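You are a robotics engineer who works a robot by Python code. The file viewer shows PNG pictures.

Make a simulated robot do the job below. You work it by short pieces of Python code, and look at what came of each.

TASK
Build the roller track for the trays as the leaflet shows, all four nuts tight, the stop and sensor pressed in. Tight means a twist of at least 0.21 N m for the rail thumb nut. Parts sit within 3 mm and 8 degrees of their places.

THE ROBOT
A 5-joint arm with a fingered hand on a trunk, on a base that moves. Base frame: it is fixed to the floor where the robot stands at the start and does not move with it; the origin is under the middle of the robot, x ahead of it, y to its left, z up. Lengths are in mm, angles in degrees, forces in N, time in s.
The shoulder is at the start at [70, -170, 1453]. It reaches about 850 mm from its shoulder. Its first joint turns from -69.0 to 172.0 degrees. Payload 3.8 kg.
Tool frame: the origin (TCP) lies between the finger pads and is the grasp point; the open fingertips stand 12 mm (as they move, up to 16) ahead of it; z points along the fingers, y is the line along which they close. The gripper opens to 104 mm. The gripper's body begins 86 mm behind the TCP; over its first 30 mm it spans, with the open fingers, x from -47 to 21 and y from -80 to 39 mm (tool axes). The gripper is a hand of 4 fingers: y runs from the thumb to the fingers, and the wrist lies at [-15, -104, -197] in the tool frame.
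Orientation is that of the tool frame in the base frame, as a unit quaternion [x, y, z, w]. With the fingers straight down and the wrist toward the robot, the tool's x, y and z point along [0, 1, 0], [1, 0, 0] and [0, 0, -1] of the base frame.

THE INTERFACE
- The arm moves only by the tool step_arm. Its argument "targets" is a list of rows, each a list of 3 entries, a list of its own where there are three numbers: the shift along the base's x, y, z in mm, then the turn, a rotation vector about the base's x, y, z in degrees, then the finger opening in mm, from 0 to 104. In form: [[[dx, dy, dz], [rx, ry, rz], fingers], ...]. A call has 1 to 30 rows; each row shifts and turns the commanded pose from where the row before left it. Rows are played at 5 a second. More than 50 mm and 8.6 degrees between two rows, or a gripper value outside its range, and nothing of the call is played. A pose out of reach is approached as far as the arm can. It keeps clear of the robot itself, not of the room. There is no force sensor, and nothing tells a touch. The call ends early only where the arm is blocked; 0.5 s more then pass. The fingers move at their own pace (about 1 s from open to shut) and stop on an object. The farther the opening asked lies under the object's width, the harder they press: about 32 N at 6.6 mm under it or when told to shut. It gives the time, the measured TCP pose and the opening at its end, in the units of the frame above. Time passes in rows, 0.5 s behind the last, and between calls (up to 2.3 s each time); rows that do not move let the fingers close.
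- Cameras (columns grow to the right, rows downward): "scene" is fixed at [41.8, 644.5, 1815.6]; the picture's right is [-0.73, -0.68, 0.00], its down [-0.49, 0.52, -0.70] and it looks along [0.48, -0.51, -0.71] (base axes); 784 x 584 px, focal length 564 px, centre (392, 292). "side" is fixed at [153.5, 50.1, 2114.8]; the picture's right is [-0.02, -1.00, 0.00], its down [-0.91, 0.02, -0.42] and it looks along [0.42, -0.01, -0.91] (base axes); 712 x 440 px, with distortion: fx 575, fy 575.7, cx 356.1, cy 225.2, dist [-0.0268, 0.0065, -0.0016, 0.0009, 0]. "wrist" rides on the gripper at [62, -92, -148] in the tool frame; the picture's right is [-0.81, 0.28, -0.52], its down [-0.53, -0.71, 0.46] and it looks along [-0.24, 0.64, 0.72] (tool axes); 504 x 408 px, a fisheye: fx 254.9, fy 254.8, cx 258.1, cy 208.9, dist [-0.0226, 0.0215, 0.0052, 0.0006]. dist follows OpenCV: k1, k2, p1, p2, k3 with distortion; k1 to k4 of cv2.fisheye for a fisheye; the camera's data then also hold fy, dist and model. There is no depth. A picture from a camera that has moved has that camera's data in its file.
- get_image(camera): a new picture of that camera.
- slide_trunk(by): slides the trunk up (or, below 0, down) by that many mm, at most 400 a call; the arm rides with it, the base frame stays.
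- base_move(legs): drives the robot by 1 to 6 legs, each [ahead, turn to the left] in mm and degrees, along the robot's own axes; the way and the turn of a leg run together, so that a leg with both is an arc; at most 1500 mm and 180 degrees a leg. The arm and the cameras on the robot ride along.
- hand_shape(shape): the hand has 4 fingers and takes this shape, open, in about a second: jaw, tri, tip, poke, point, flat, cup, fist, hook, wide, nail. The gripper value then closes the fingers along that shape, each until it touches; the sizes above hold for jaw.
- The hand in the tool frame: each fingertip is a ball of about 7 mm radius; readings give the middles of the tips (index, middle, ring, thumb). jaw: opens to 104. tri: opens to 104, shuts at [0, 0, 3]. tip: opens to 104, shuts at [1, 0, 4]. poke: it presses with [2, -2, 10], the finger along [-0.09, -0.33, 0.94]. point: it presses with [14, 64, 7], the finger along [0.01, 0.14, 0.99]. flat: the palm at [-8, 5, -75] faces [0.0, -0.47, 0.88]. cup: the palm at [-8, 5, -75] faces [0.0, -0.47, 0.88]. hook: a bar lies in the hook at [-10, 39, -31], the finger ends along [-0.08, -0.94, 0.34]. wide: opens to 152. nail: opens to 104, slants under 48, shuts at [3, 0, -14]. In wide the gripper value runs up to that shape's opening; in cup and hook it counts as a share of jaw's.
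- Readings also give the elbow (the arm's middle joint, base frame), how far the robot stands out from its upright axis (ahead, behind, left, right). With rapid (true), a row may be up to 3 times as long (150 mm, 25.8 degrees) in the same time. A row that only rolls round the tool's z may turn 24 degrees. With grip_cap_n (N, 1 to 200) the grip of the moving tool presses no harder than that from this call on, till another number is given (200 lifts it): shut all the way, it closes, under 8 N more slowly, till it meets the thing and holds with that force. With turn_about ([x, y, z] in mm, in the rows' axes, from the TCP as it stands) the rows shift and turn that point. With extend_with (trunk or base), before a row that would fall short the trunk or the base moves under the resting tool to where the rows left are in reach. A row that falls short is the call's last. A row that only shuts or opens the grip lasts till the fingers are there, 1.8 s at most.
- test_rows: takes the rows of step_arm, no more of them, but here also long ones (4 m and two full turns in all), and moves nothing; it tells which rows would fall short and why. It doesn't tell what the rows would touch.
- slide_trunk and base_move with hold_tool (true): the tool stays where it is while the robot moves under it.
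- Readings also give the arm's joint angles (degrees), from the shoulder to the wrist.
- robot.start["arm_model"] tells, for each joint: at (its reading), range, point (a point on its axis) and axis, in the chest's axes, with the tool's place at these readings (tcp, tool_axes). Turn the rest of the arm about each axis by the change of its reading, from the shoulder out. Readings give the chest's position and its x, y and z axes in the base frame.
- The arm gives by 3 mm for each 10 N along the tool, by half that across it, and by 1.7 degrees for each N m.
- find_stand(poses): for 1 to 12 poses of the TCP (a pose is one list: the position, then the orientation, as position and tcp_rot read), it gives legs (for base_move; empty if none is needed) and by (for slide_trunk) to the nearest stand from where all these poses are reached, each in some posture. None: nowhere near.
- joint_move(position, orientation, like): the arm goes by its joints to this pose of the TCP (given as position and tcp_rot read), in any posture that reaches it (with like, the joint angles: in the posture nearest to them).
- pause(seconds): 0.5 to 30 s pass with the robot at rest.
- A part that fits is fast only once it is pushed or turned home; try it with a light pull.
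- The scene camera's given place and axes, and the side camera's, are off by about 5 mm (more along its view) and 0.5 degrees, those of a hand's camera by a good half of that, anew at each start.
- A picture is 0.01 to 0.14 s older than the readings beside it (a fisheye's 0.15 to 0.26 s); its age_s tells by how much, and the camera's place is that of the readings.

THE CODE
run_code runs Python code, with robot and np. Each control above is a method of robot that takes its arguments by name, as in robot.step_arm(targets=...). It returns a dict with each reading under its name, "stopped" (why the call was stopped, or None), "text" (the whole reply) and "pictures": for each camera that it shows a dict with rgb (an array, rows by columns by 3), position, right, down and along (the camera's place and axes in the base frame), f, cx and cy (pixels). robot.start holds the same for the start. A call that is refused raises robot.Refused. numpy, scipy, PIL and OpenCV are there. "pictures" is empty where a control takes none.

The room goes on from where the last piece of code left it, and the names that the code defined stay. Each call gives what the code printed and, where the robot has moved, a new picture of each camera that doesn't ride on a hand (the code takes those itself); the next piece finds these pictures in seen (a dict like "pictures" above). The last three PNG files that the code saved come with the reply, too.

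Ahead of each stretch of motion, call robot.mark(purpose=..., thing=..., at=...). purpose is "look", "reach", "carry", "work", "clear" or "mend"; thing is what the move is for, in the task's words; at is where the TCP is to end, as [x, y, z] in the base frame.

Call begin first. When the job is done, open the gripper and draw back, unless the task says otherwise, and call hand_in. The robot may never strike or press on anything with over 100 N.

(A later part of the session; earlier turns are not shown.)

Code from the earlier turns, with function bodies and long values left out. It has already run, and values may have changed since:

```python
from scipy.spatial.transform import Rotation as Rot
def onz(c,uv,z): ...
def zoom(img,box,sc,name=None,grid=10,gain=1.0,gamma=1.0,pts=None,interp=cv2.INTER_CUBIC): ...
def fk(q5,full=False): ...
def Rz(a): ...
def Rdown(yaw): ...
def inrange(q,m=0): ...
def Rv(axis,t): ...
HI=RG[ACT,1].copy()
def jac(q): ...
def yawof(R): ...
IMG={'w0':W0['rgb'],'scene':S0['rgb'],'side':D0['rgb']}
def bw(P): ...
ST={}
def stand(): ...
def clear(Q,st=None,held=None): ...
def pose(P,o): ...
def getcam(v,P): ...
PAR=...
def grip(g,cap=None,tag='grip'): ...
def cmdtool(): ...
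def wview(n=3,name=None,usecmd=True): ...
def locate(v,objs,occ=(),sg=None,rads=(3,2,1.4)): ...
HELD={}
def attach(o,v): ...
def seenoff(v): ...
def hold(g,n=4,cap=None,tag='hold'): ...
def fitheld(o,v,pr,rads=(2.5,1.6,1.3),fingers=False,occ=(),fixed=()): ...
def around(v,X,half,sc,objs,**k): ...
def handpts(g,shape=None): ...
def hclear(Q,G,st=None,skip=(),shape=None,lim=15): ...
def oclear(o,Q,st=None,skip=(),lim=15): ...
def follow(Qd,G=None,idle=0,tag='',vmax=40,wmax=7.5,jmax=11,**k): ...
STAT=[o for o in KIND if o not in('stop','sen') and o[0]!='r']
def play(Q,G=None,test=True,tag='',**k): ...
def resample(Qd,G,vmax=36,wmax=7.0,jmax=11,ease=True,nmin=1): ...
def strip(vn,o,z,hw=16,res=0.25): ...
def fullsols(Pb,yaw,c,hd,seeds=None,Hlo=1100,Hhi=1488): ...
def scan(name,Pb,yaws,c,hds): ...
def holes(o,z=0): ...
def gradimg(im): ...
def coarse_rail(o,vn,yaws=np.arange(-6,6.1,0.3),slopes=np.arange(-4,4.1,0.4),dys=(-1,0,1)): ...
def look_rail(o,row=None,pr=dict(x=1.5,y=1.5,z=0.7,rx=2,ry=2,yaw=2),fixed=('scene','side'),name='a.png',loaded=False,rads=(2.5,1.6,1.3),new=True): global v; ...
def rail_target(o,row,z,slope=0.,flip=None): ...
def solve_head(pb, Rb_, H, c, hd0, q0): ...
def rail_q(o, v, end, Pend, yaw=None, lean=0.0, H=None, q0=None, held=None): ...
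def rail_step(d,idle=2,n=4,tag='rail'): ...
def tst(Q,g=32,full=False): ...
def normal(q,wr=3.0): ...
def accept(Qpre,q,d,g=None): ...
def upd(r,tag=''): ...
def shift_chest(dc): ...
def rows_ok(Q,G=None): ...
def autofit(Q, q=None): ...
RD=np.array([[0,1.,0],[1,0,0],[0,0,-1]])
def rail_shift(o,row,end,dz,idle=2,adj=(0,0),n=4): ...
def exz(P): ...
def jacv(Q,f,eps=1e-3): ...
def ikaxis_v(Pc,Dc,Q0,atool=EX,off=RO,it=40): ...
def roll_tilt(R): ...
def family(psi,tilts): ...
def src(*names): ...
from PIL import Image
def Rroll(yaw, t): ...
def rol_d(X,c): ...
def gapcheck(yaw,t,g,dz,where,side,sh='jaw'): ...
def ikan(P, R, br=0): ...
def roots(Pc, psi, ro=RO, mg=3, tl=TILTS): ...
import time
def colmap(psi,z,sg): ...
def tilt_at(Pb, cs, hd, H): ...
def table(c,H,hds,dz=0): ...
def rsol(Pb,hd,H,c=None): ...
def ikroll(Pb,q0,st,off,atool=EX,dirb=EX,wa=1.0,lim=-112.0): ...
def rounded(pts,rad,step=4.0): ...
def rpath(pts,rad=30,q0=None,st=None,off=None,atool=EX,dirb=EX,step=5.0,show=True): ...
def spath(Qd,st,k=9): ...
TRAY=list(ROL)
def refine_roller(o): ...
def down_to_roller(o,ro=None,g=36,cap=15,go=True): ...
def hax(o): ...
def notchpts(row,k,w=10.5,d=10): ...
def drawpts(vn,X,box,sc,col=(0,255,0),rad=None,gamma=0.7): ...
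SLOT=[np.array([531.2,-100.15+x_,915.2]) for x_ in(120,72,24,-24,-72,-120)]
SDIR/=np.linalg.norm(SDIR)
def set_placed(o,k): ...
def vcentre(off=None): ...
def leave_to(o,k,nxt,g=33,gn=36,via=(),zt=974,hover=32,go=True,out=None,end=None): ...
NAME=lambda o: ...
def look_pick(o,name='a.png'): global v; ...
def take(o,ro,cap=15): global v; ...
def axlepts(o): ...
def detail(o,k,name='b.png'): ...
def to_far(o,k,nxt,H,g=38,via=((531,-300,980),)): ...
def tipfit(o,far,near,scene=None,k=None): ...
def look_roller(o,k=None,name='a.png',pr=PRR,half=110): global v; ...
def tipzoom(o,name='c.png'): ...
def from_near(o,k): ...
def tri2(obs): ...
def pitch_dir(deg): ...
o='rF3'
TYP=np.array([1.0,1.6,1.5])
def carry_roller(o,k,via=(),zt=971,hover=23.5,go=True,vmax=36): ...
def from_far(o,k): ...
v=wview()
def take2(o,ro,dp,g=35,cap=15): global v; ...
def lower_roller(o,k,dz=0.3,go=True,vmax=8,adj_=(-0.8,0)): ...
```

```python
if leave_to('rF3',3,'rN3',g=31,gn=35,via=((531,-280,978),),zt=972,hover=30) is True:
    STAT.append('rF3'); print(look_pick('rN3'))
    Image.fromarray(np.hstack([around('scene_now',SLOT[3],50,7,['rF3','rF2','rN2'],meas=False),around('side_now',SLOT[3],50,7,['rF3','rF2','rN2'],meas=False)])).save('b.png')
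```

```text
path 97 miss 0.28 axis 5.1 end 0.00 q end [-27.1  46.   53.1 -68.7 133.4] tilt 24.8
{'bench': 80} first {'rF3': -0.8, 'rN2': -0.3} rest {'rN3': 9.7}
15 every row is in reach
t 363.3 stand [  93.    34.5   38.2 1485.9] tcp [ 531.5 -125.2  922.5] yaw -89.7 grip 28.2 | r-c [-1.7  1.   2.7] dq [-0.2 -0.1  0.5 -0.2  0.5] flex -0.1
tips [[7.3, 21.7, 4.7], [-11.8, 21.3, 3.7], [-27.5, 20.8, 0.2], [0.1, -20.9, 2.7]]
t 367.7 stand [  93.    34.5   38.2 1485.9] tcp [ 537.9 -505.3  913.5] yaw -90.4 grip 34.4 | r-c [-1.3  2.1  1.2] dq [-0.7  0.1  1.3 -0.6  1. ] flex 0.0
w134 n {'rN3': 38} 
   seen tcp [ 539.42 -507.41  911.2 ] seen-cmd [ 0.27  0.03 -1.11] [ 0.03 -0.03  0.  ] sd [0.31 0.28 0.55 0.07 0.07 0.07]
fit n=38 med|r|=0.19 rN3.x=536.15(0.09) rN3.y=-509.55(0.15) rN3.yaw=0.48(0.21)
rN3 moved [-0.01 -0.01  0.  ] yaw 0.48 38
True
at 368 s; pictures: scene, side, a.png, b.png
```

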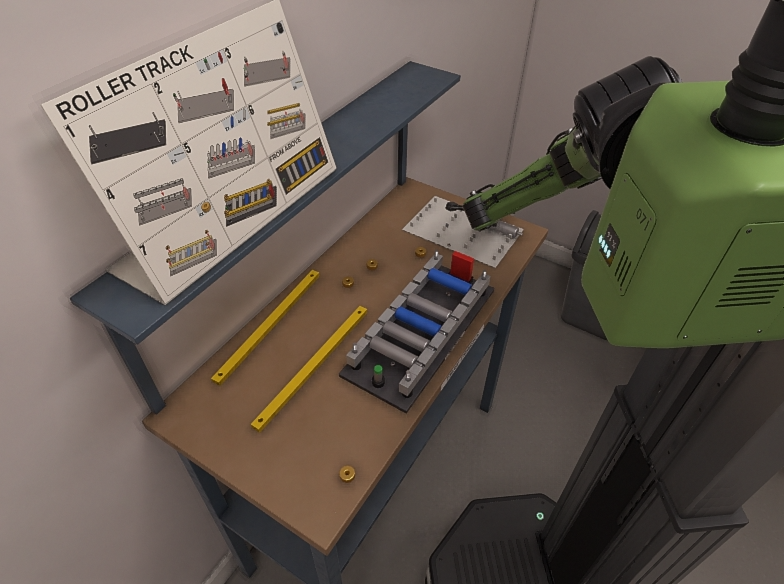

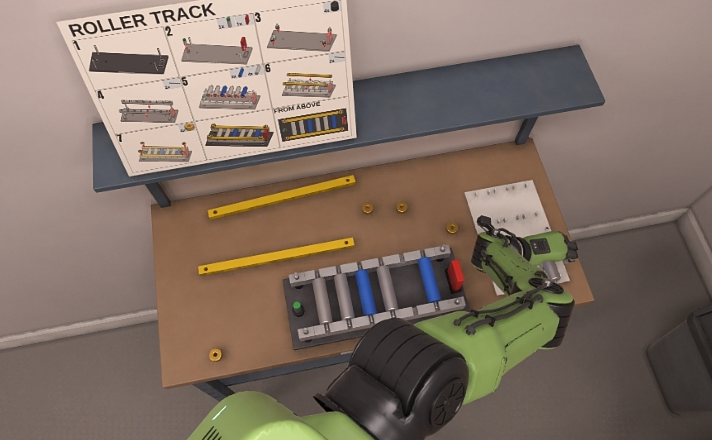

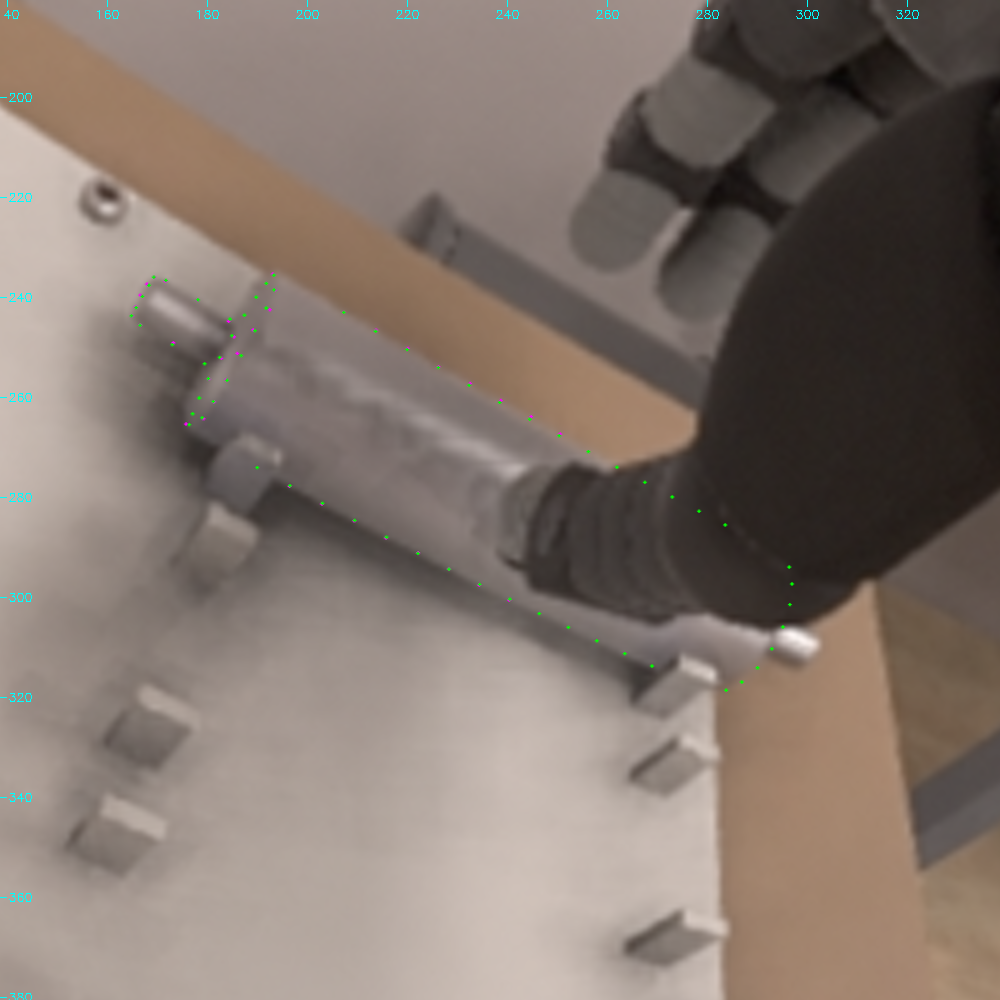

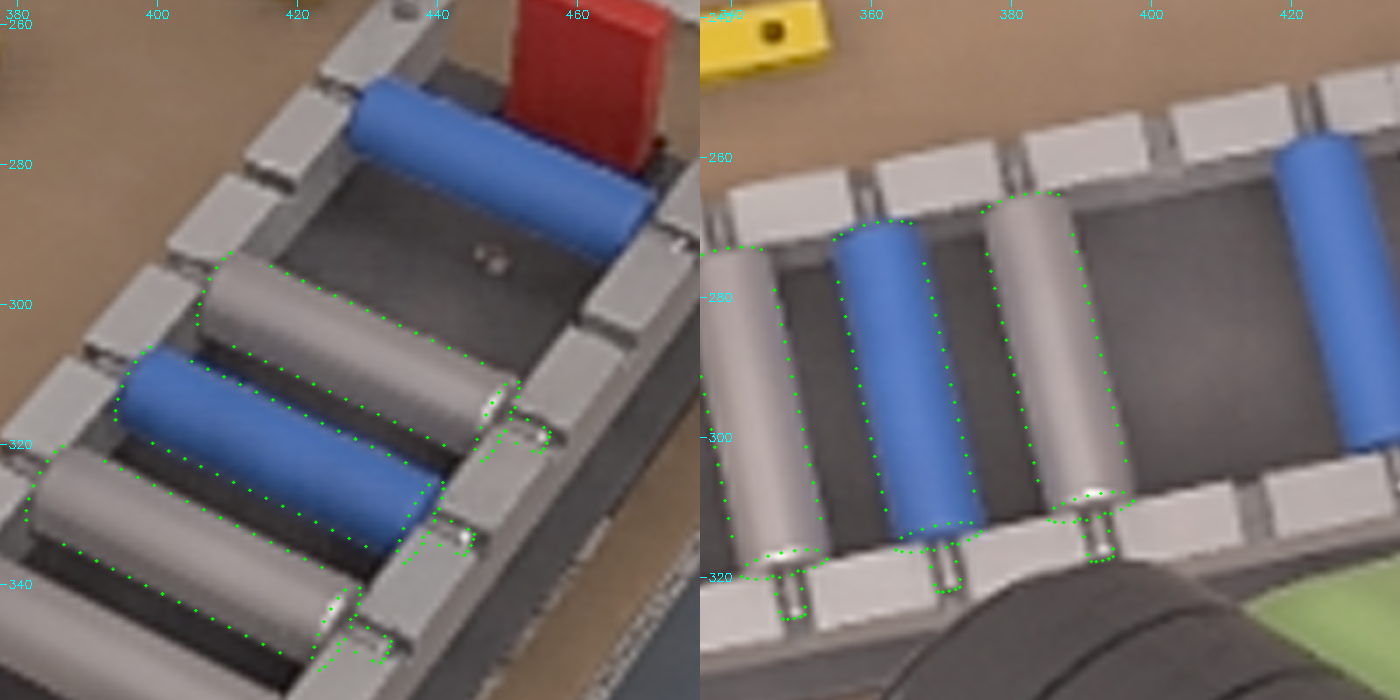

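```python
o='rN3'
take2('rN3',[-3,0,4.0],[0.3,0.2,-0.2])
```

```text
path 11 miss 0.00 axis 0.0 end 0.00 q end [-21.7  43.7  42.7 -58.8 130.1] tilt 20.2
5 every row is in reach
t 369.8 stand [  93.    34.5   38.2 1485.9] tcp [ 538.3 -507.2  882.4] yaw -89.6 grip 26.0 | r-c [-0.5  1.1  0.7] dq [-0.8  0.1  1.2 -0.4  0.9] flex -0.2
t 370.5 stand [  93.    34.5   38.2 1485.9] tcp [ 538.5 -507.4  882.5] yaw -89.6 grip 24.9 | r-c [-0.3  1.   0.8] dq [-0.8  0.1  1.2 -0.4  0.9] flex -0.2
tips [[5.1, 18.1, 4.4], [-10.4, 18.5, 2.0], [-28.0, 17.9, 0.4], [-0.6, -18.3, 1.9]]
t 370.9 stand [  93.    34.5   38.2 1485.9] tcp [ 538.5 -507.4  882.6] yaw -89.6 grip 24.6 | r-c [-0.3  1.   0.9] dq [-0.9  0.2  1.3 -0.4  0.9] flex -0.2
tips [[5.1, 18.1, 4.4], [-10.4, 18.5, 2.0], [-28.0, 17.9, 0.4], [-0.6, -18.3, 1.9]]
cmd [ 538.8 -508.4  881.7]
Traceback (most recent call last):
  File "code240", line 2, in <module>
    take2('rN3',[-3,0,4.0],[0.3,0.2,-0.2])
    ~~~~~^^^^^^^^^^^^^^^^^^^^^^^^^^^^^^^^^
  File "code236", line 7, in take2
    TRAY.remove(o); v=wview(); locate(v,STAT+TRAY,occ=(o,)); fitheld(o,v,dict(x=1,y=1,z=0.3,yaw=0.5,ry=0.3),fingers=True); attach(o,v)
                               ~~~~~~^^^^^^^^^^^^^^^^^^^^^^
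ValueError: need at least one array to concatenate
at 371 s; pictures: scene, side
```

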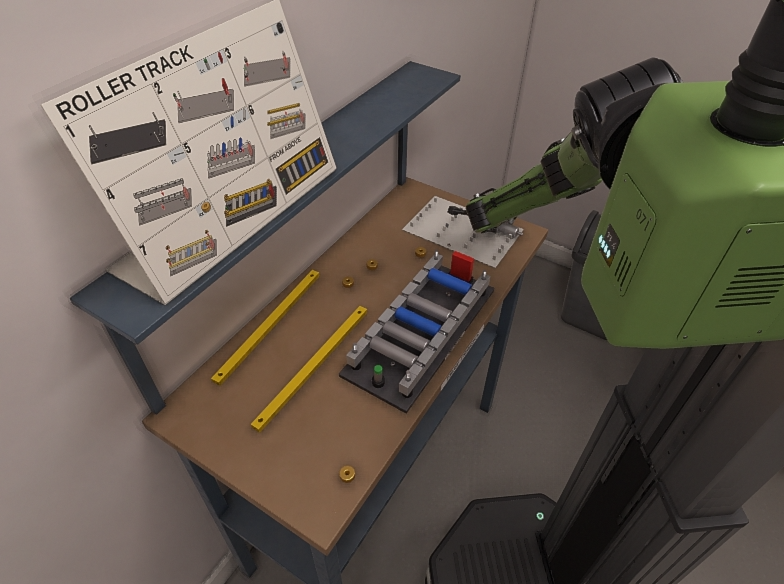

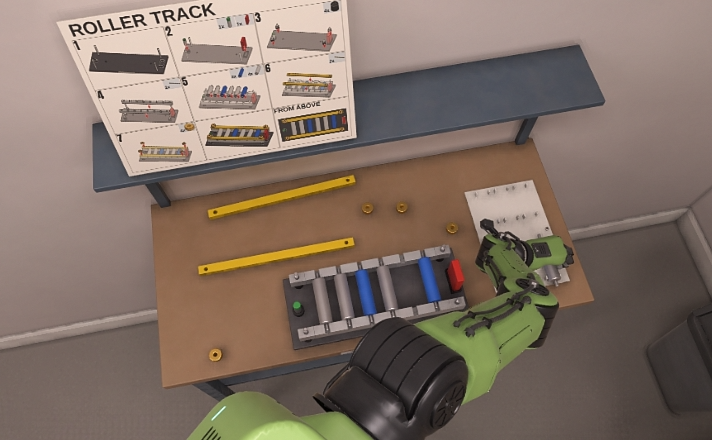

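```python
fitheld(o,v,dict(x=1.5,y=1.5,z=0.3,yaw=0.5,ry=0.3),fingers=True); attach(o,v)
def from_near(o,k):
    t_=np.array(ST['fingertips']); assert 35.8<t_[0,1]-t_[3,1]<41
    robot.mark(purpose='carry',thing=NAME(o),at=bw(SLOT[k]+[3,0,5]).round(0).tolist())
    P0=vcentre(HELD[o][1]); S=SLOT[k]-TYP+[-0.6,-0.5,0]; a=hax(o)*0.5+np.array([1,0.015,0])*0.5; a/=np.linalg.norm(a)
    Qd=rpath([P0+[0,0,55],[533,-350,978],np.r_[S[:2],978],S+[0,0,23.5]],rad=[28,60,30],off=HELD[o][1],atool=a,dirb=SDIR)
    print(clear(Qd),'hand',hclear(Qd[6:],22,skip=(o,),lim=12),'roller',oclear(o,Qd[8:],lim=12))
    Q,G=resample(Qd,np.zeros(len(Qd)),vmax=30); ok=rows_ok(Q); print(len(Q),ok)
    if ok.startswith('every'): follow(Qd,0,idle=2,tag='carry '+o,vmax=30); return True
if from_near(o,4):
    print(ST['fingertips']); look_roller(o,4,half=120); detail(o,4); tipzoom(o)
```

```text
fit n=24 med|r|=0.25 rN3.x=535.23(0.12) rN3.y=-509.82(0.40) rN3.z=15.88(0.28) rN3.yaw=0.46(0.34) rN3.ry=-0.07(0.23)
held rN3 origin in tool [-3.62  0.    4.17] axis z in tool [ -0.07  19.75 -53.79] x-axis angle 0.04
path 84 miss 0.26 axis 4.5 end 0.00 q end [ -19.1   31.6  101.2 -109.2  131.3] tilt 4.3
{'bench': 50} hand {} roller {'g1': 5.5, 'g2': 4.7}
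16 every row is in reach
t 374.6 stand [  93.    34.5   38.2 1485.9] tcp [ 532.3 -174.2  944.4] yaw -89.9 grip 24.6 | r-c [-0.9 -0.3  2.3] dq [-0.3  0.2  0.5 -0.   0.4] flex 0.2
[[6.0, 17.6, 3.9], [-10.4, 18.5, 2.0], [-28.0, 17.9, 0.4], [-1.6, -19.2, 1.3]]
w136 n {'plate': 22, 'stFR': 15, 'n2': 25, 'n3': 38, 'n4': 36, 'y1': 12, 'stop': 11, 'g1': 43, 'g2': 9, 'rF1': 10, 'rN2': 29, 'rF3': 48} 
   seen tcp [ 534.89 -172.37  943.79] seen-cmd [1.67 1.56 1.64] [ 0.12 -0.51  0.05] sd [0.17 0.19 0.11 0.05 0.05 0.03]
fit n=29 med|r|=0.15 rN3.x=531.09(0.11) rN3.y=-172.24(0.36) rN3.z=77.59(0.51) rN3.yaw=1.04(0.43) rN3.ry=-1.29(0.40)
held rN3 origin in tool [-3.83 -0.45  4.2 ] axis z in tool [ -0.9   19.74 -53.79] x-axis angle -0.53
   moved in hand [-0.22  0.45 -0.07] axis yaw 0.82 slope 1.56 in tool [-3.8 -0.4  4.2] give 2.3
   roller - slot [-0.11 -0.09 23.53] ends [-0.1  0.8 25.2] [-0.1 -1.  21.8]
   model tips [[184.6 212.8]] [[322.3 293.8]] [[466.4 298.3]]
at 375 s; pictures: scene, side, a.png, b.png, c.png
```

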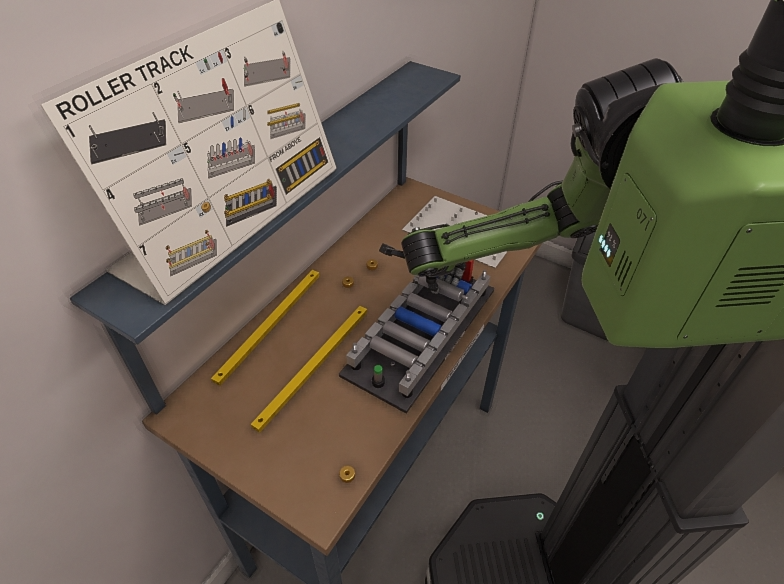

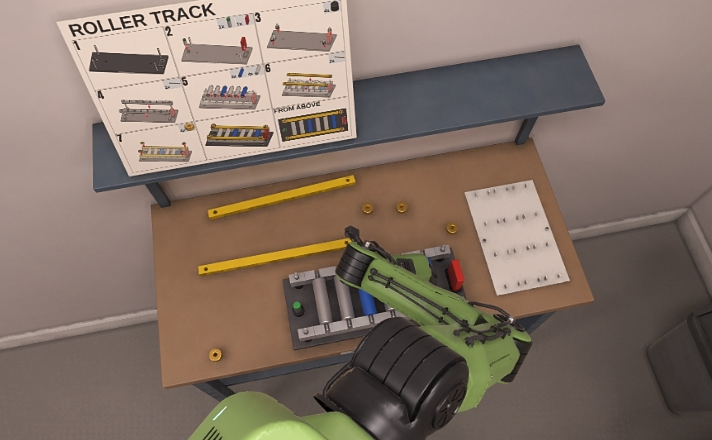

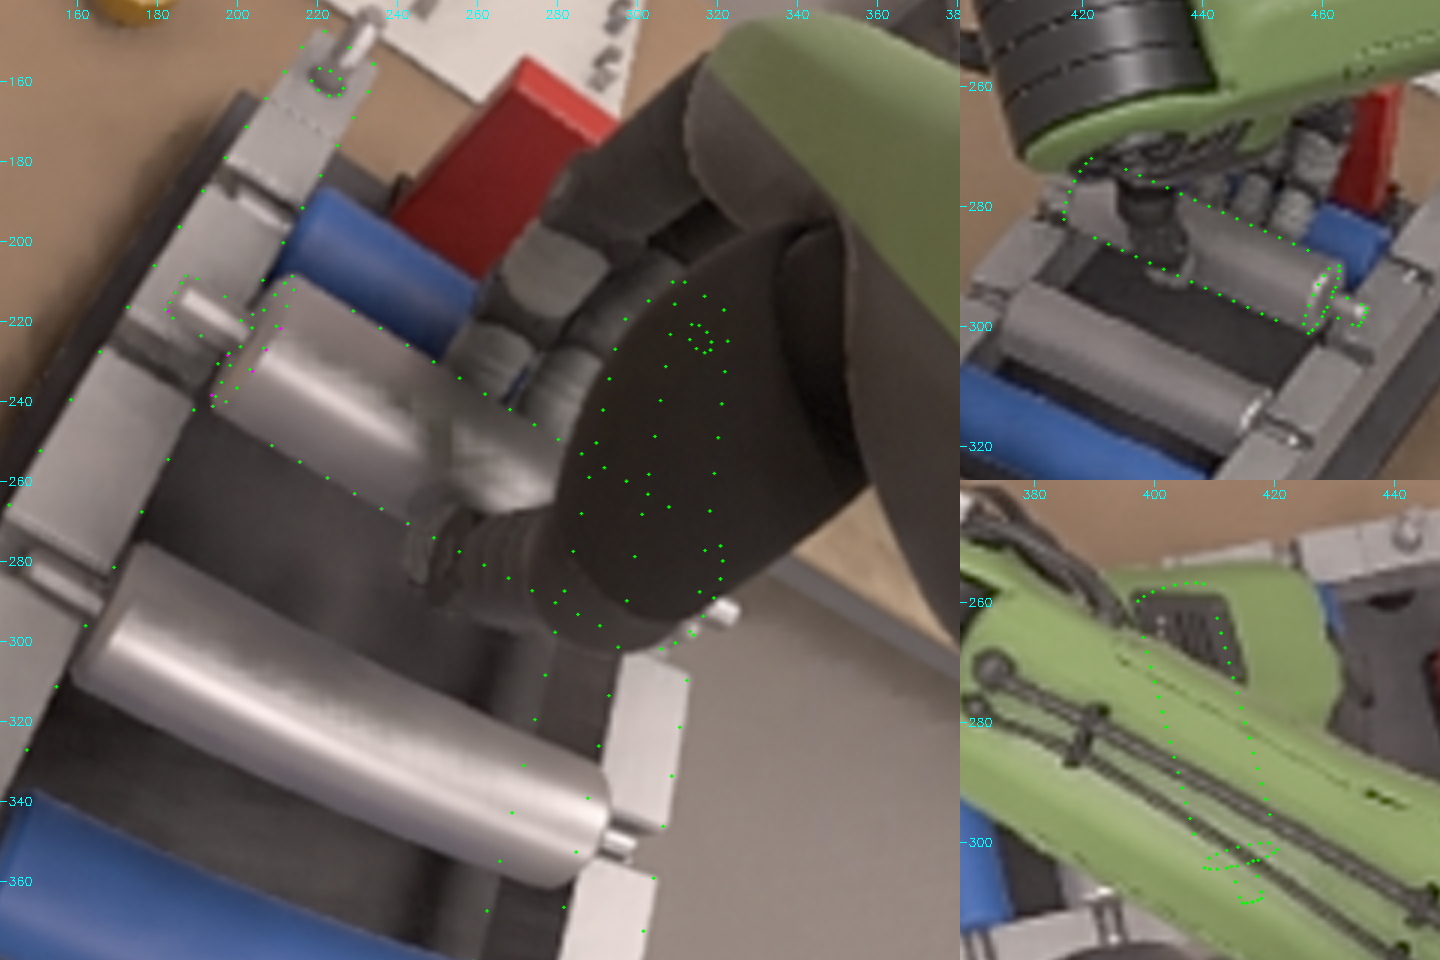

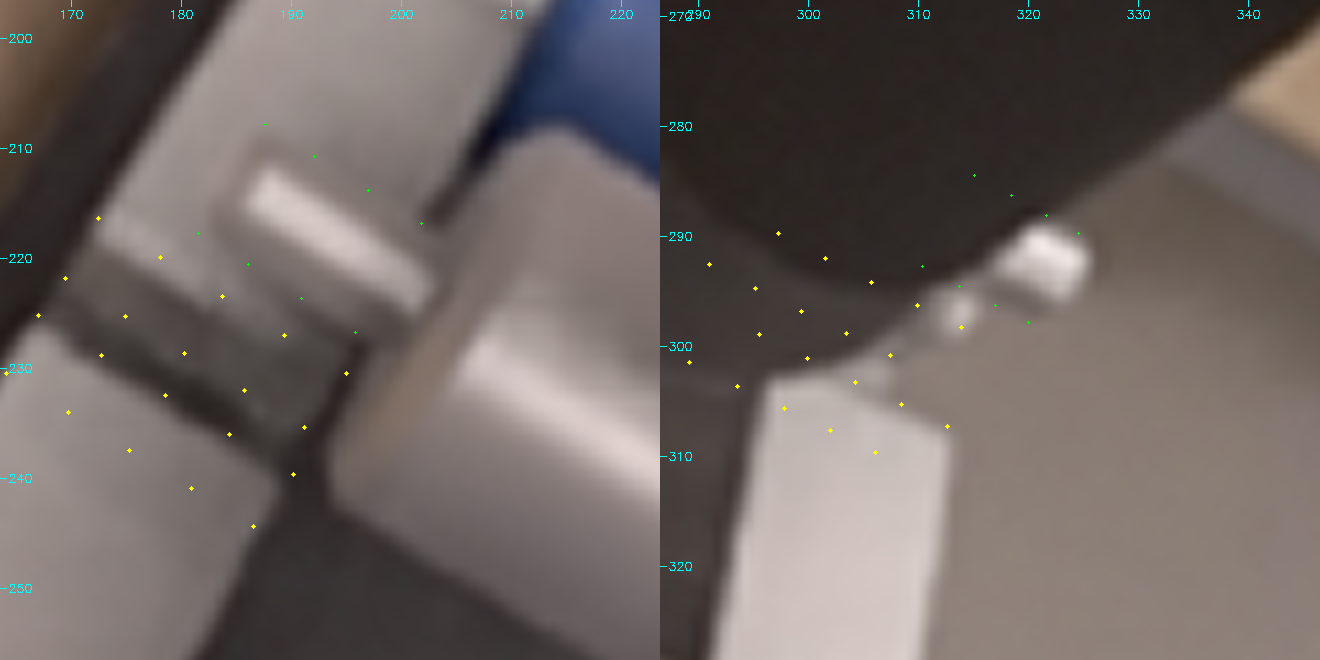

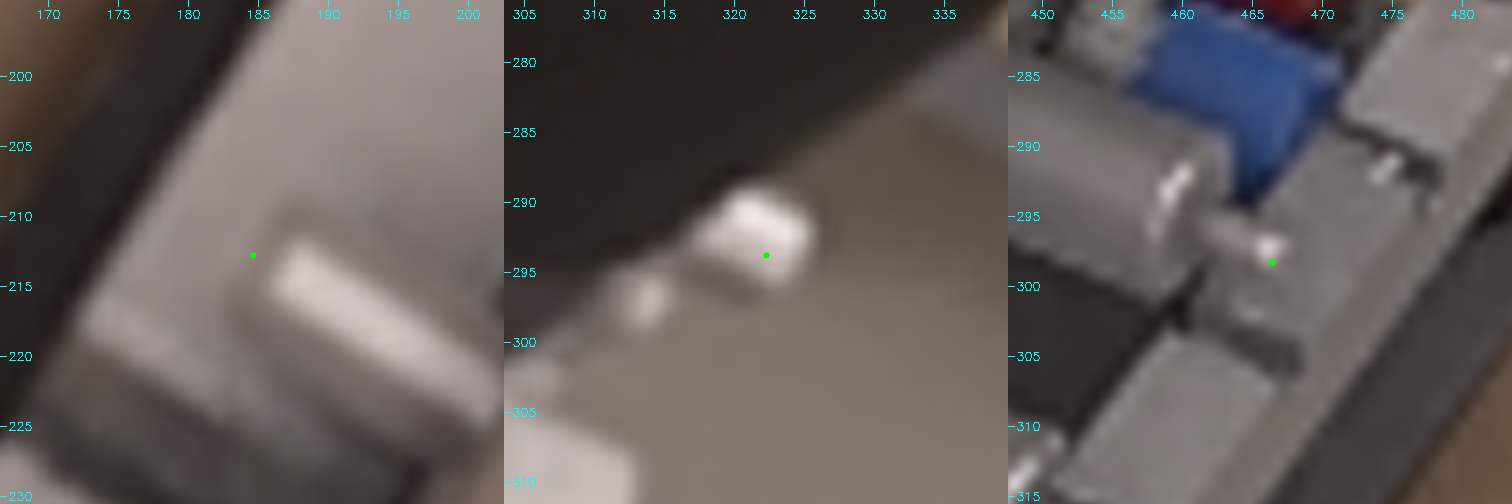

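```python
tipfit(o,(184.2,213.4),(323.4,293.3),(466.4,297.4),4)
if lower_roller(o,4,dz=2.0,adj_=(-0.6,0)) is True:
    print(ST['fingertips']); look_roller(o,4,half=96); detail(o,4)
```

```text
res [-0.1 -0.   0.  -0.1 -0.   0.1 -0.2 -0.4  0.1  0.5]
held rN3 origin in tool [-3.84 -0.38  3.98] axis z in tool [ -0.13   4.15 -57.15] x-axis angle -0.62
   yaw 0.8 slope 0.6 ends [-0.1  0.8 24.4] [-0.1 -1.  23.1]
path 7 miss 0.00 axis 0.0 end 0.00 q end [ -18.2   31.1  100.  -109.8  131.3] tilt 4.6
path 20 miss 0.00 axis 0.0 end 0.00 q end [ -17.9   30.1   96.4 -105.6  131.3] tilt 3.2
{'rF1': 0.5, 'rF3': -0.4}
7 every row is in reach
t 376.2 stand [  93.    34.6   38.2 1485.9] tcp [ 532.1 -173.   922. ] yaw -90.9 grip 24.6 | r-c [-0.7  1.   1.7] dq [-0.2  0.1  0.5 -0.2  0.3] flex -0.4
[[6.0, 17.6, 3.9], [-10.4, 18.5, 2.0], [-27.3, 18.4, 0.0], [-0.4, -19.5, 1.8]]
w137 n {'plate': 22, 'stFR': 15, 'n2': 9, 'n3': 35, 'n4': 32, 'y1': 15, 'stop': 10, 'g1': 41, 'g2': 10, 'rF1': 17, 'rN2': 25, 'rF3': 35} 
   seen tcp [ 533.78 -171.48  921.48] seen-cmd [0.97 2.46 1.16] [-0.13 -0.37 -0.09] sd [0.15 0.15 0.09 0.04 0.04 0.03]
fit n=29 med|r|=0.16 rN3.x=529.16(0.11) rN3.y=-170.99(0.37) rN3.z=55.50(0.53) rN3.yaw=-0.71(0.36) rN3.ry=0.16(0.36)
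held rN3 origin in tool [-4.61 -0.64  4.03] axis z in tool [ -0.1    4.15 -57.15] x-axis angle -0.33
   moved in hand [-0.76  0.27 -0.06] axis yaw -0.71 slope -0.17 in tool [-4.6 -0.6  4. ] give 1.7
   roller - slot [-2.04  1.16  1.44] ends [-2.   0.4  1.3] [-2.   1.9  1.6]
   model tips [[185.1 214. ]] [[323.9 294.2]] [[465.6 305.8]]
at 376 s; pictures: scene, side, a.png, b.png
```

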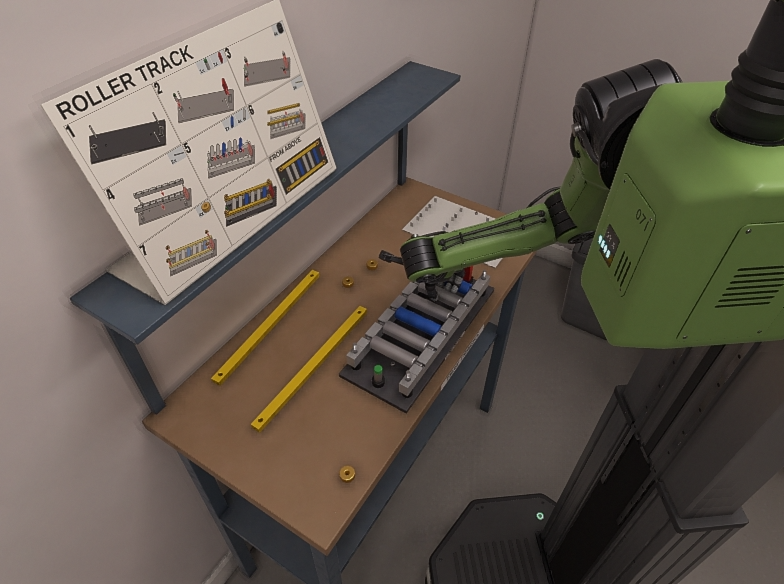

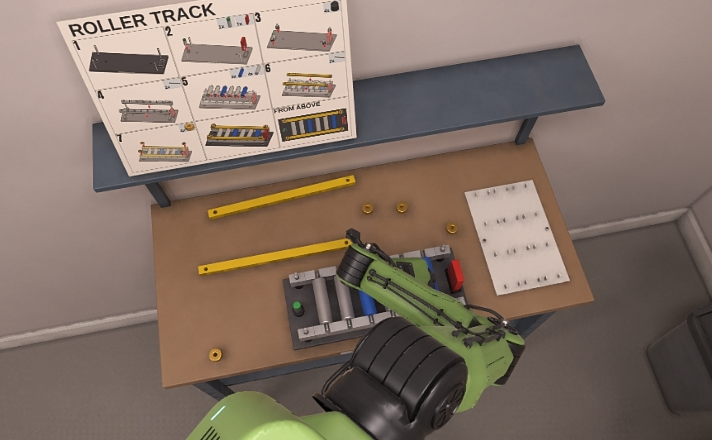

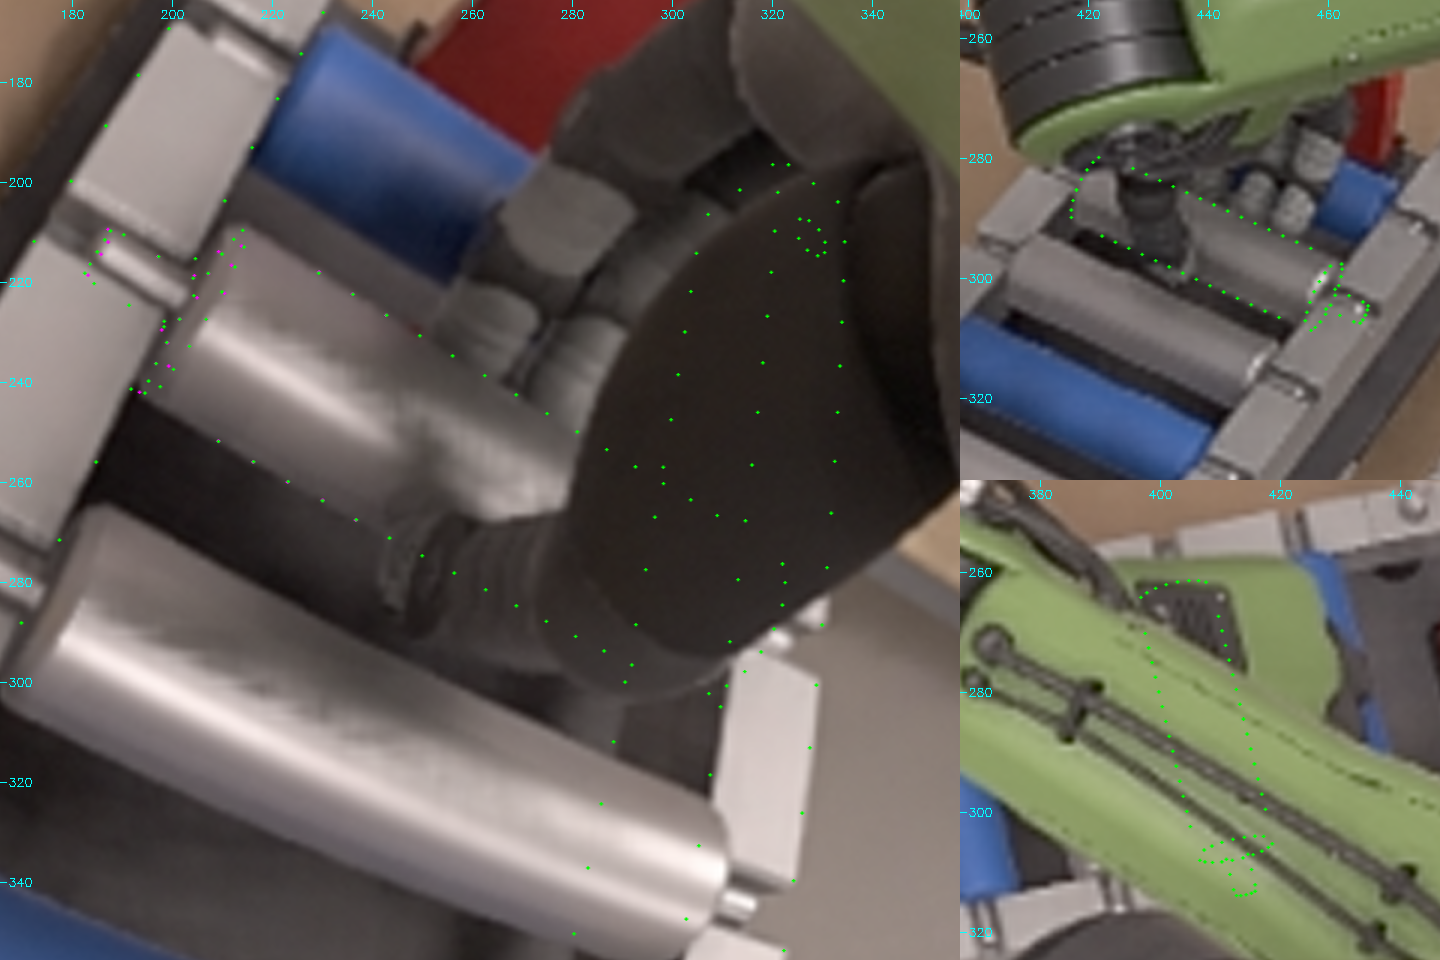

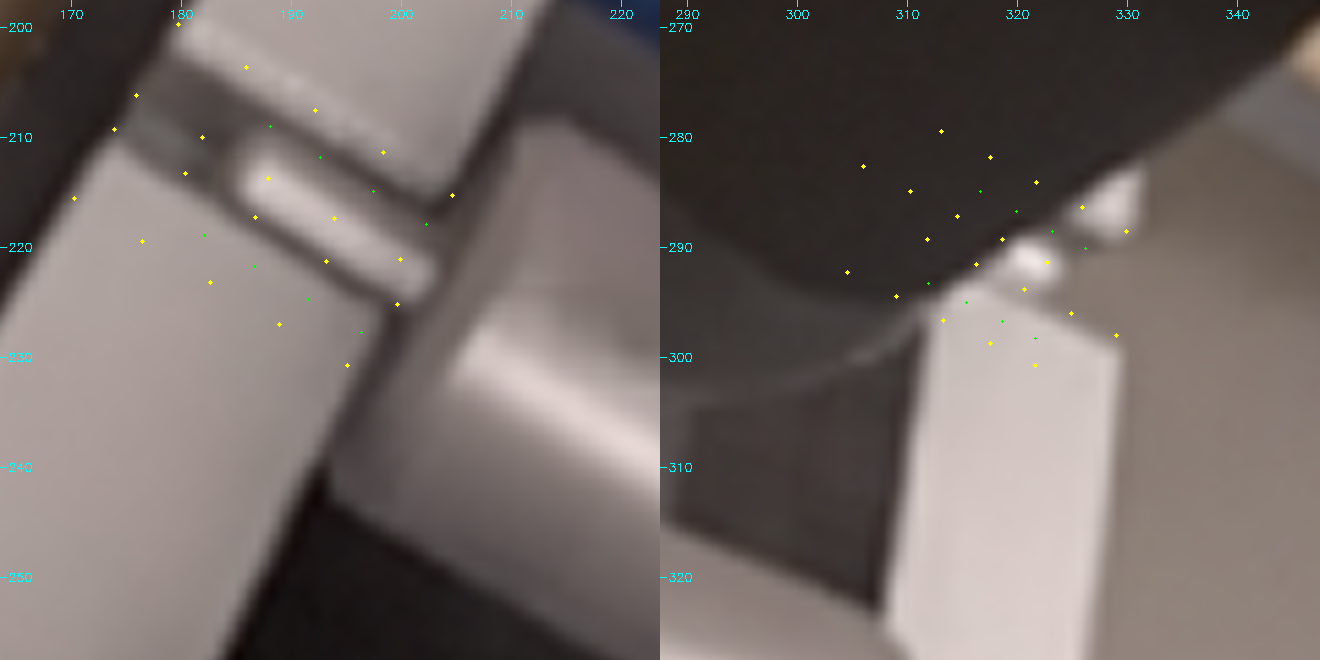

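```python
C0=stand()[:2]; TL3=np.arange(-20,20.1,2.0)
def lean_at(Pb,yaw,hd,H,c=None,ro=np.array([-2.5,0,3.]),mg=3):
    c=C0 if c is None else c; Pc=Rz(-hd)@(np.array(Pb,float)-[c[0],c[1],H]); i,t,q=roots(Pc[None],np.array([yaw-hd]),ro,mg=mg,tl=TL3)
    o_=np.argsort(np.abs(t)); return t[o_],q[o_]
CT={'y1':(np.r_[PAR['y1.x'],PAR['y1.y'],870.],0.1),'y2':(np.r_[PAR['y2.x'],PAR['y2.y'],870.],3.96),'F':(np.array([592.9,-100.4,929.]),0),'Fhov':(np.array([592.9,-100.4,965.]),0),'N':(np.array([469.1,-100.3,929.]),0),'Nhov':(np.array([469.1,-100.3,965.]),0)}
for nm,(P_,yw) in CT.items():
    print(nm)
    HS=(1300,1340,1380,1420,1450,1486); hds=list(range(0,62,4))
    print('   hd  '+' '.join('%8d'%h for h in hds))
    for H in HS:
        print('  %4d '%H+' '.join('%8s'%'/'.join('%.0f'%x_ for x_ in lean_at(P_,yw,h,H)[0][:2]) for h in hds))
P_,rr=handpts(20,'tri'); print(np.c_[P_,rr].round(1)[[0,5,10,15,20,25,30,35,40,45]])
for cam,uv in(('side_now',(20,346)),('side_now',(150,326)),('side_now',(580,238)),('side_now',(680,222))):
    c=getcam(cam,PAR); print(onz(c,uv,0.).round(0))
Image.fromarray(np.hstack([zoom(IMG['side_now'],(0,290,170,370),4,gamma=0.8),zoom(IMG['side_now'],(542,190,712,270),4,gamma=0.8)])).save('a.png')
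```

```text
y1
   hd         0        4        8       12       16       20       24       28       32       36       40       44       48       52       56       60
  1300                                                                               16       10        4        0       -3       -6       -8      -10
  1340                                                                               17       11        6        3       -0       -3       -5       -6
  1380                                                                               18       13        8        5        2        0       -2       -3
  1420                                                                               19       14       10        7        5        2        1       -1
  1450                                                                                        16       12        9        6        4        3        1
  1486                                                                                        17       13       10        8        6        5        3
y2
   hd         0        4        8       12       16       20       24       28       32       36       40       44       48       52       56       60
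  1300                                                             12        1       -5      -10      -13      -15      -16      -17      -18      -18
  1340                                                                       3       -3       -7      -10      -12      -14      -15      -15      -15
  1380                                                                       6       -0       -5       -7      -10      -11      -12      -13      -13
  1420                                                                                2       -2       -5       -7       -9      -10      -10      -11
  1450                                                                                         0       -3       -5       -7       -8       -9       -9
  1486                                                                                                          -3       -5       -6       -7       -7
F
   hd         0        4        8       12       16       20       24       28       32       36       40       44       48       52       56       60
  1300                10       -9      -13      -14      -14      -13   -6/-12   -7/-10                                                               
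  1340                11       -6      -10      -11      -11      -10      -10       -8    -3/-6                                                      
  1380                13       -3       -7       -8       -8       -8       -7       -6       -5       -2                                             
  1420                14       -1       -4       -5       -6       -5       -5       -4       -3       -2        1                                    
  1450                15        1       -2       -4       -4       -4       -3       -3       -2       -1        1        3        6                  
  1486                17        3       -1       -2       -2       -2       -2       -1       -0        1        2        3        5        7         
Fhov
   hd         0        4        8       12       16       20       24       28       32       36       40       44       48       52       56       60
  1300                 8      -12      -16      -17  -12/-17  -11/-16      -11                                                                        
  1340                10       -9      -12      -14      -14      -13      -12   -7/-10                                                               
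  1380                11       -6       -9      -10      -11      -10       -9       -8    -2/-6                                                      
  1420                13       -3       -7       -8       -8       -8       -7       -6       -5       -2                                             
  1450                14       -1       -5       -6       -6       -6       -5       -4       -3       -2        1                                    
  1486                15        1       -2       -4       -4       -4       -3       -3       -2       -1        1        3        6                  
N
   hd         0        4        8       12       16       20       24       28       32       36       40       44       48       52       56       60
  1300                                                                                                                                                
  1340                          4        0                                                                                                            
  1380                          7        3        2        2        2        3        5        6       10                                             
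  1420                          9        5        4        4        4        5        6        7        9       11                                    
  1450                         10        7        6        6        6        6        7        8       10       11       13                           
  1486                         12        9        7        7        7        8        8        9       10       12       13       15                  
Nhov
   hd         0        4        8       12       16       20       24       28       32       36       40       44       48       52       56       60
  1300                                                                                                                                                
  1340                                                                                                                                                
  1380                          4        1                                                                                                            
  1420                          7        3        2        2        3        3        5        6        9                                             
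  1450                          9        5        4        4        4        5        6        7        9       12                                    
  1486                         10        7        6        6        6        6        7        8       10       11       13                           
[[  8.   17.7   3.5   7.3]
 [  8.8  30.2  -9.    8.5]
 [ 10.   46.  -28.    9.5]
 [ -9.   17.7   3.5   7.3]
 [ -8.8  30.2  -9.    8.5]
 [ -8.5  46.  -28.    9.5]
 [-27.   -5.  -48.    7.5]
 [-27.    8.  -33.    8.5]
 [-27.   30.  -32.    9.5]
 [  0.  -17.7   3.    8.2]]
[ 863. 1154.    0.]
[846. 670.   0.]
[  865. -1045.     0.]
[  850. -1474.     0.]
at 376 s; pictures: a.png
```

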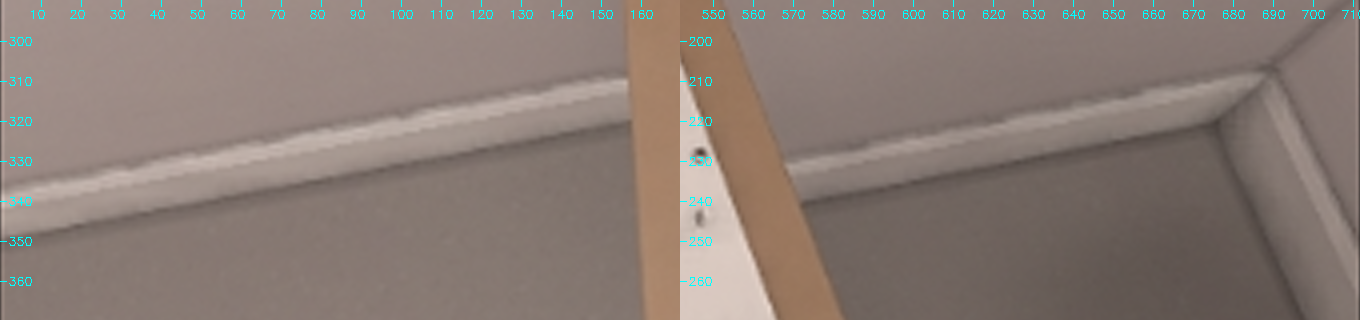

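```python
def twist_path(Pc,q0,dirn,off=np.array([-0.8,0.5,3.]),step=4.,maxtilt=2.0,n=60,mg=2.5):
    # follow yaw from q0 keeping the point exact and the tool as upright as it can be; returns Q, yaw, tilt
    q=np.array(q0,float); yaw=yawof(fk(q)[1]); out=[]
    for k in range(n):
        yw=yaw+dirn*step*k
        for it in range(8):
            p,R,Jp,Jr=jac(q); o_=R@off; Jo=Jp+np.cross(Jr.T,o_).T*np.pi/180; er=np.degrees(Rot.from_matrix(Rdown(yw)@R.T).as_rotvec())
            W=np.array([1,1,6.]); J=np.vstack([8*Jo,W[:,None]*Jr]); e=np.r_[8*(Pc-p-o_),W*er]; d=np.linalg.solve(J.T@J+1e-3*np.eye(5),J.T@e); q=q+d*min(1,10/max(np.abs(d).max(),1e-9))
            if np.abs(d).max()<0.02: break
        p,R=fk(q); tl=np.degrees(np.arccos(min(1,-R[2,2])))
        if tl>maxtilt or not(inrange(q,mg) and q[1]>-9) or np.linalg.norm(Pc-p-R@off)>0.3: break
        out.append(np.r_[q,yw,tl])
    return np.array(out).reshape(-1,7)
# vectorised: leftover residual of the upright tool over yaw, for a grid of points
t0=time.time()
RAD=np.arange(380,661,20.); ANG=np.arange(-80,-25,2.); ZZ=np.arange(-550,-300,10.); PS=np.arange(-170,61,5.)
Rm=Rv('z',PS)@RD; best={}
for r_ in RAD:
    A_,Z_=np.meshgrid(ANG,ZZ,indexing='ij'); Pc=np.c_[r_*np.cos(np.radians(A_.ravel())),r_*np.sin(np.radians(A_.ravel())),Z_.ravel()]
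    ok={2:np.zeros((len(Pc),len(PS)),bool),4:np.zeros((len(Pc),len(PS)),bool)}
    for br in(0,1):
        Q,res=ikan(Pc[:,None]-Rm[None]@np.array([-0.8,0.5,3.]),np.broadcast_to(Rm,(len(Pc),)+Rm.shape),br)
        lim=(Q>np.array([-63,-7,16,-112,-168])).all(-1)&(Q<HI-3).all(-1)
        for k in ok: ok[k]|=lim&(np.abs(res)<k)
    s_=''
    for k in ok:
        run=np.zeros(len(Pc),int); bestr=run.copy(); end=run.copy()
        for j in range(len(PS)):
            run=np.where(ok[k][:,j],run+1,0); m=run>bestr; bestr[m]=run[m]; end[m]=j
        i=bestr.argmax(); s_+=' | res<%d: span %3d yaw %4d..%4d ang %d z %d'%(k,5*(bestr[i]-1),PS[end[i]-bestr[i]+1],PS[end[i]],A_.ravel()[i],Z_.ravel()[i])
    print(int(r_),s_)
print(time.time()-t0)
```

```text
380  | res<2: span  55 yaw  -10..  45 ang -48 z -450 | res<4: span  60 yaw  -15..  45 ang -48 z -450
400  | res<2: span  35 yaw  -15..  20 ang -48 z -450 | res<4: span  50 yaw  -20..  30 ang -50 z -470
420  | res<2: span  40 yaw  -20..  20 ang -50 z -470 | res<4: span  55 yaw  -25..  30 ang -50 z -470
440  | res<2: span  50 yaw  -30..  20 ang -50 z -470 | res<4: span  60 yaw  -30..  30 ang -52 z -480
460  | res<2: span  60 yaw  -35..  25 ang -52 z -480 | res<4: span  70 yaw  -40..  30 ang -54 z -490
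480  | res<2: span  65 yaw  -45..  20 ang -54 z -490 | res<4: span  80 yaw  -55..  25 ang -56 z -500
500  | res<2: span  75 yaw  -60..  15 ang -54 z -490 | res<4: span 130 yaw -110..  20 ang -56 z -500
520  | res<2: span 125 yaw -115..  10 ang -56 z -500 | res<4: span 135 yaw -120..  15 ang -58 z -510
540  | res<2: span  95 yaw -105.. -10 ang -58 z -520 | res<4: span 125 yaw -120..   5 ang -56 z -500
560  | res<2: span  70 yaw -120.. -50 ang -58 z -550 | res<4: span  95 yaw -115.. -20 ang -60 z -550
580  | res<2: span  55 yaw -125.. -70 ang -56 z -540 | res<4: span  90 yaw -145.. -55 ang -54 z -540
600  | res<2: span  60 yaw -135.. -75 ang -54 z -530 | res<4: span  95 yaw -150.. -55 ang -54 z -550
620  | res<2: span  60 yaw -140.. -80 ang -54 z -530 | res<4: span  90 yaw -155.. -65 ang -54 z -550
640  | res<2: span  60 yaw -145.. -85 ang -54 z -530 | res<4: span 100 yaw -170.. -70 ang -54 z -550
660  | res<2: span  70 yaw -160.. -90 ang -56 z -550 | res<4: span  90 yaw -170.. -80 ang -52 z -510
1.2406976222991943
at 376 s; pictures: none, as the robot has not moved
```

```python
def listq(nm,hd,Hs,dzs=(0,),g=30):
    P_,yw=CT[nm]
    for H in Hs:
        for dz in dzs:
            t,q=lean_at(P_+[0,0,dz],yw,hd,H)
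            for t_,q_ in zip(t,q):
                st=np.r_[C0,hd,H]; p,R=fk(q_); Rs=Rz(hd); P__,rr=handpts(g,'jaw'); X_=(Rs@p+[C0[0],C0[1],H])+P__@(Rs@R).T
                print(nm,hd,H,dz,'lean %.1f'%t_,q_.round(0),clear(q_,st),'max n %.0f'%(X_[:,0]+rr).max())
listq('y2',38.2,(1400,1420,1440),(0,30))
listq('F',38.2,(1420,1450,1486),(0,36))
listq('y2',27,(1300,1340),(0,30))
listq('N',27,(1380,1420),(0,36))
listq('y1',44,(1300,1340),(0,30))
listq('N',20,(1380,1420),(0,36))
for u in((5,349),(150,321),(575,240),(672,221)): print(onz(getcam('side_now',PAR),u,0.).round(0))
for u in((5,336.5),(150,309),(570,231),(685,206.5)): print([onz(getcam('side_now',PAR),u,z).round(0) for z in(60,80,100)])
```

```text
y2 38.2 1400 0 lean -5.0 [ 23.  23.  58. -45.  32.] {'shelf': 61, 'wall': 4, 'bench': 37} max n 881
y2 38.2 1400 30 lean -6.9 [ 20.  24.  67. -50.  33.] {'shelf': 37, 'wall': 6, 'bench': 68, 'leaf': 69} max n 880
y2 38.2 1420 0 lean -3.8 [ 25.  22.  51. -41.  31.] {'shelf': 58, 'wall': 3, 'bench': 36, 'leaf': 89} max n 882
y2 38.2 1420 30 lean -5.7 [ 22.  23.  61. -47.  33.] {'shelf': 34, 'wall': 5, 'bench': 67, 'leaf': 65} max n 881
y2 38.2 1440 0 lean -2.4 [ 28.  21.  43. -37.  30.] {'shelf': 55, 'wall': 1, 'bench': 36, 'leaf': 85} max n 883
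y2 38.2 1440 30 lean -4.4 [ 24.  22.  55. -43.  32.] {'shelf': 30, 'wall': 3, 'bench': 67, 'leaf': 61} max n 881
F 38.2 1420 0 lean -2.3 [-38.  52. 117. -57.  80.] {} max n 649
F 38.2 1420 36 lean -3.4 [-43.  63. 124. -61.  91.] {} max n 649
F 38.2 1450 0 lean -1.2 [-35.  46. 112. -54.  73.] {} max n 650
F 38.2 1450 36 lean -2.5 [-39.  54. 118. -58.  81.] {} max n 649
F 38.2 1486 0 lean 0.1 [-31.  40. 104. -50.  66.] {} max n 651
F 38.2 1486 36 lean -1.2 [-35.  46. 112. -54.  73.] {} max n 650
y2 27 1300 0 lean 3.3 [ 37.  13.  62. -68.  18.] {'shelf': 44, 'wall': -4, 'bench': 33, 'leaf': 74} max n 886
y2 27 1300 30 lean 1.8 [ 37.  13.  68. -72.  18.] {'shelf': 16, 'wall': -3, 'bench': 63, 'leaf': 46} max n 885
y2 27 1340 0 lean 5.5 [ 39.  12.  52. -61.  18.] {'shelf': 40, 'wall': -7, 'bench': 31, 'leaf': 70} max n 888
y2 27 1340 30 lean 3.8 [ 38.  12.  60. -66.  18.] {'shelf': 13, 'wall': -5, 'bench': 62, 'leaf': 43} max n 887
N 27 1380 0 lean 3.0 [-39.  37. 138. -72.  57.] {} max n 529
N 27 1420 0 lean 5.0 [-37.  31. 130. -68.  52.] {} max n 531
N 27 1420 36 lean 3.2 [-38.  36. 137. -72.  56.] {} max n 529
y1 44 1300 0 lean 0.3 [  2.  27. 111. -87.  49.] {'bench': 34} max n 731
y1 44 1300 30 lean -1.6 [  2.  28. 115. -91.  50.] {'bench': 65} max n 729
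y1 44 1340 0 lean 2.7 [  1.  25. 104. -81.  49.] {'bench': 33} max n 732
y1 44 1340 30 lean 0.9 [  1.  27. 109. -85.  49.] {'bench': 64} max n 731
N 20 1380 0 lean 1.9 [-30.  24. 136. -74.  38.] {} max n 528
N 20 1420 0 lean 4.1 [-30.  21. 129. -69.  35.] {} max n 530
N 20 1420 36 lean 2.2 [-30.  24. 135. -74.  38.] {} max n 528
[ 863. 1209.    0.]
[865. 669.   0.]
[  861. -1022.     0.]
[  861. -1443.     0.]
[array([ 890., 1177.,   60.]), array([ 883., 1166.,   80.]), array([ 875., 1155.,  100.])]
[array([891., 648.,  60.]), array([884., 642.,  80.]), array([876., 635., 100.])]
[array([ 881., -987.,   60.]), array([ 874., -977.,   80.]), array([ 867., -967.,  100.])]
[array([  890., -1481.,    60.]), array([  883., -1466.,    80.]), array([  876., -1452.,   100.])]
at 376 s; pictures: none, as the robot has not moved
```

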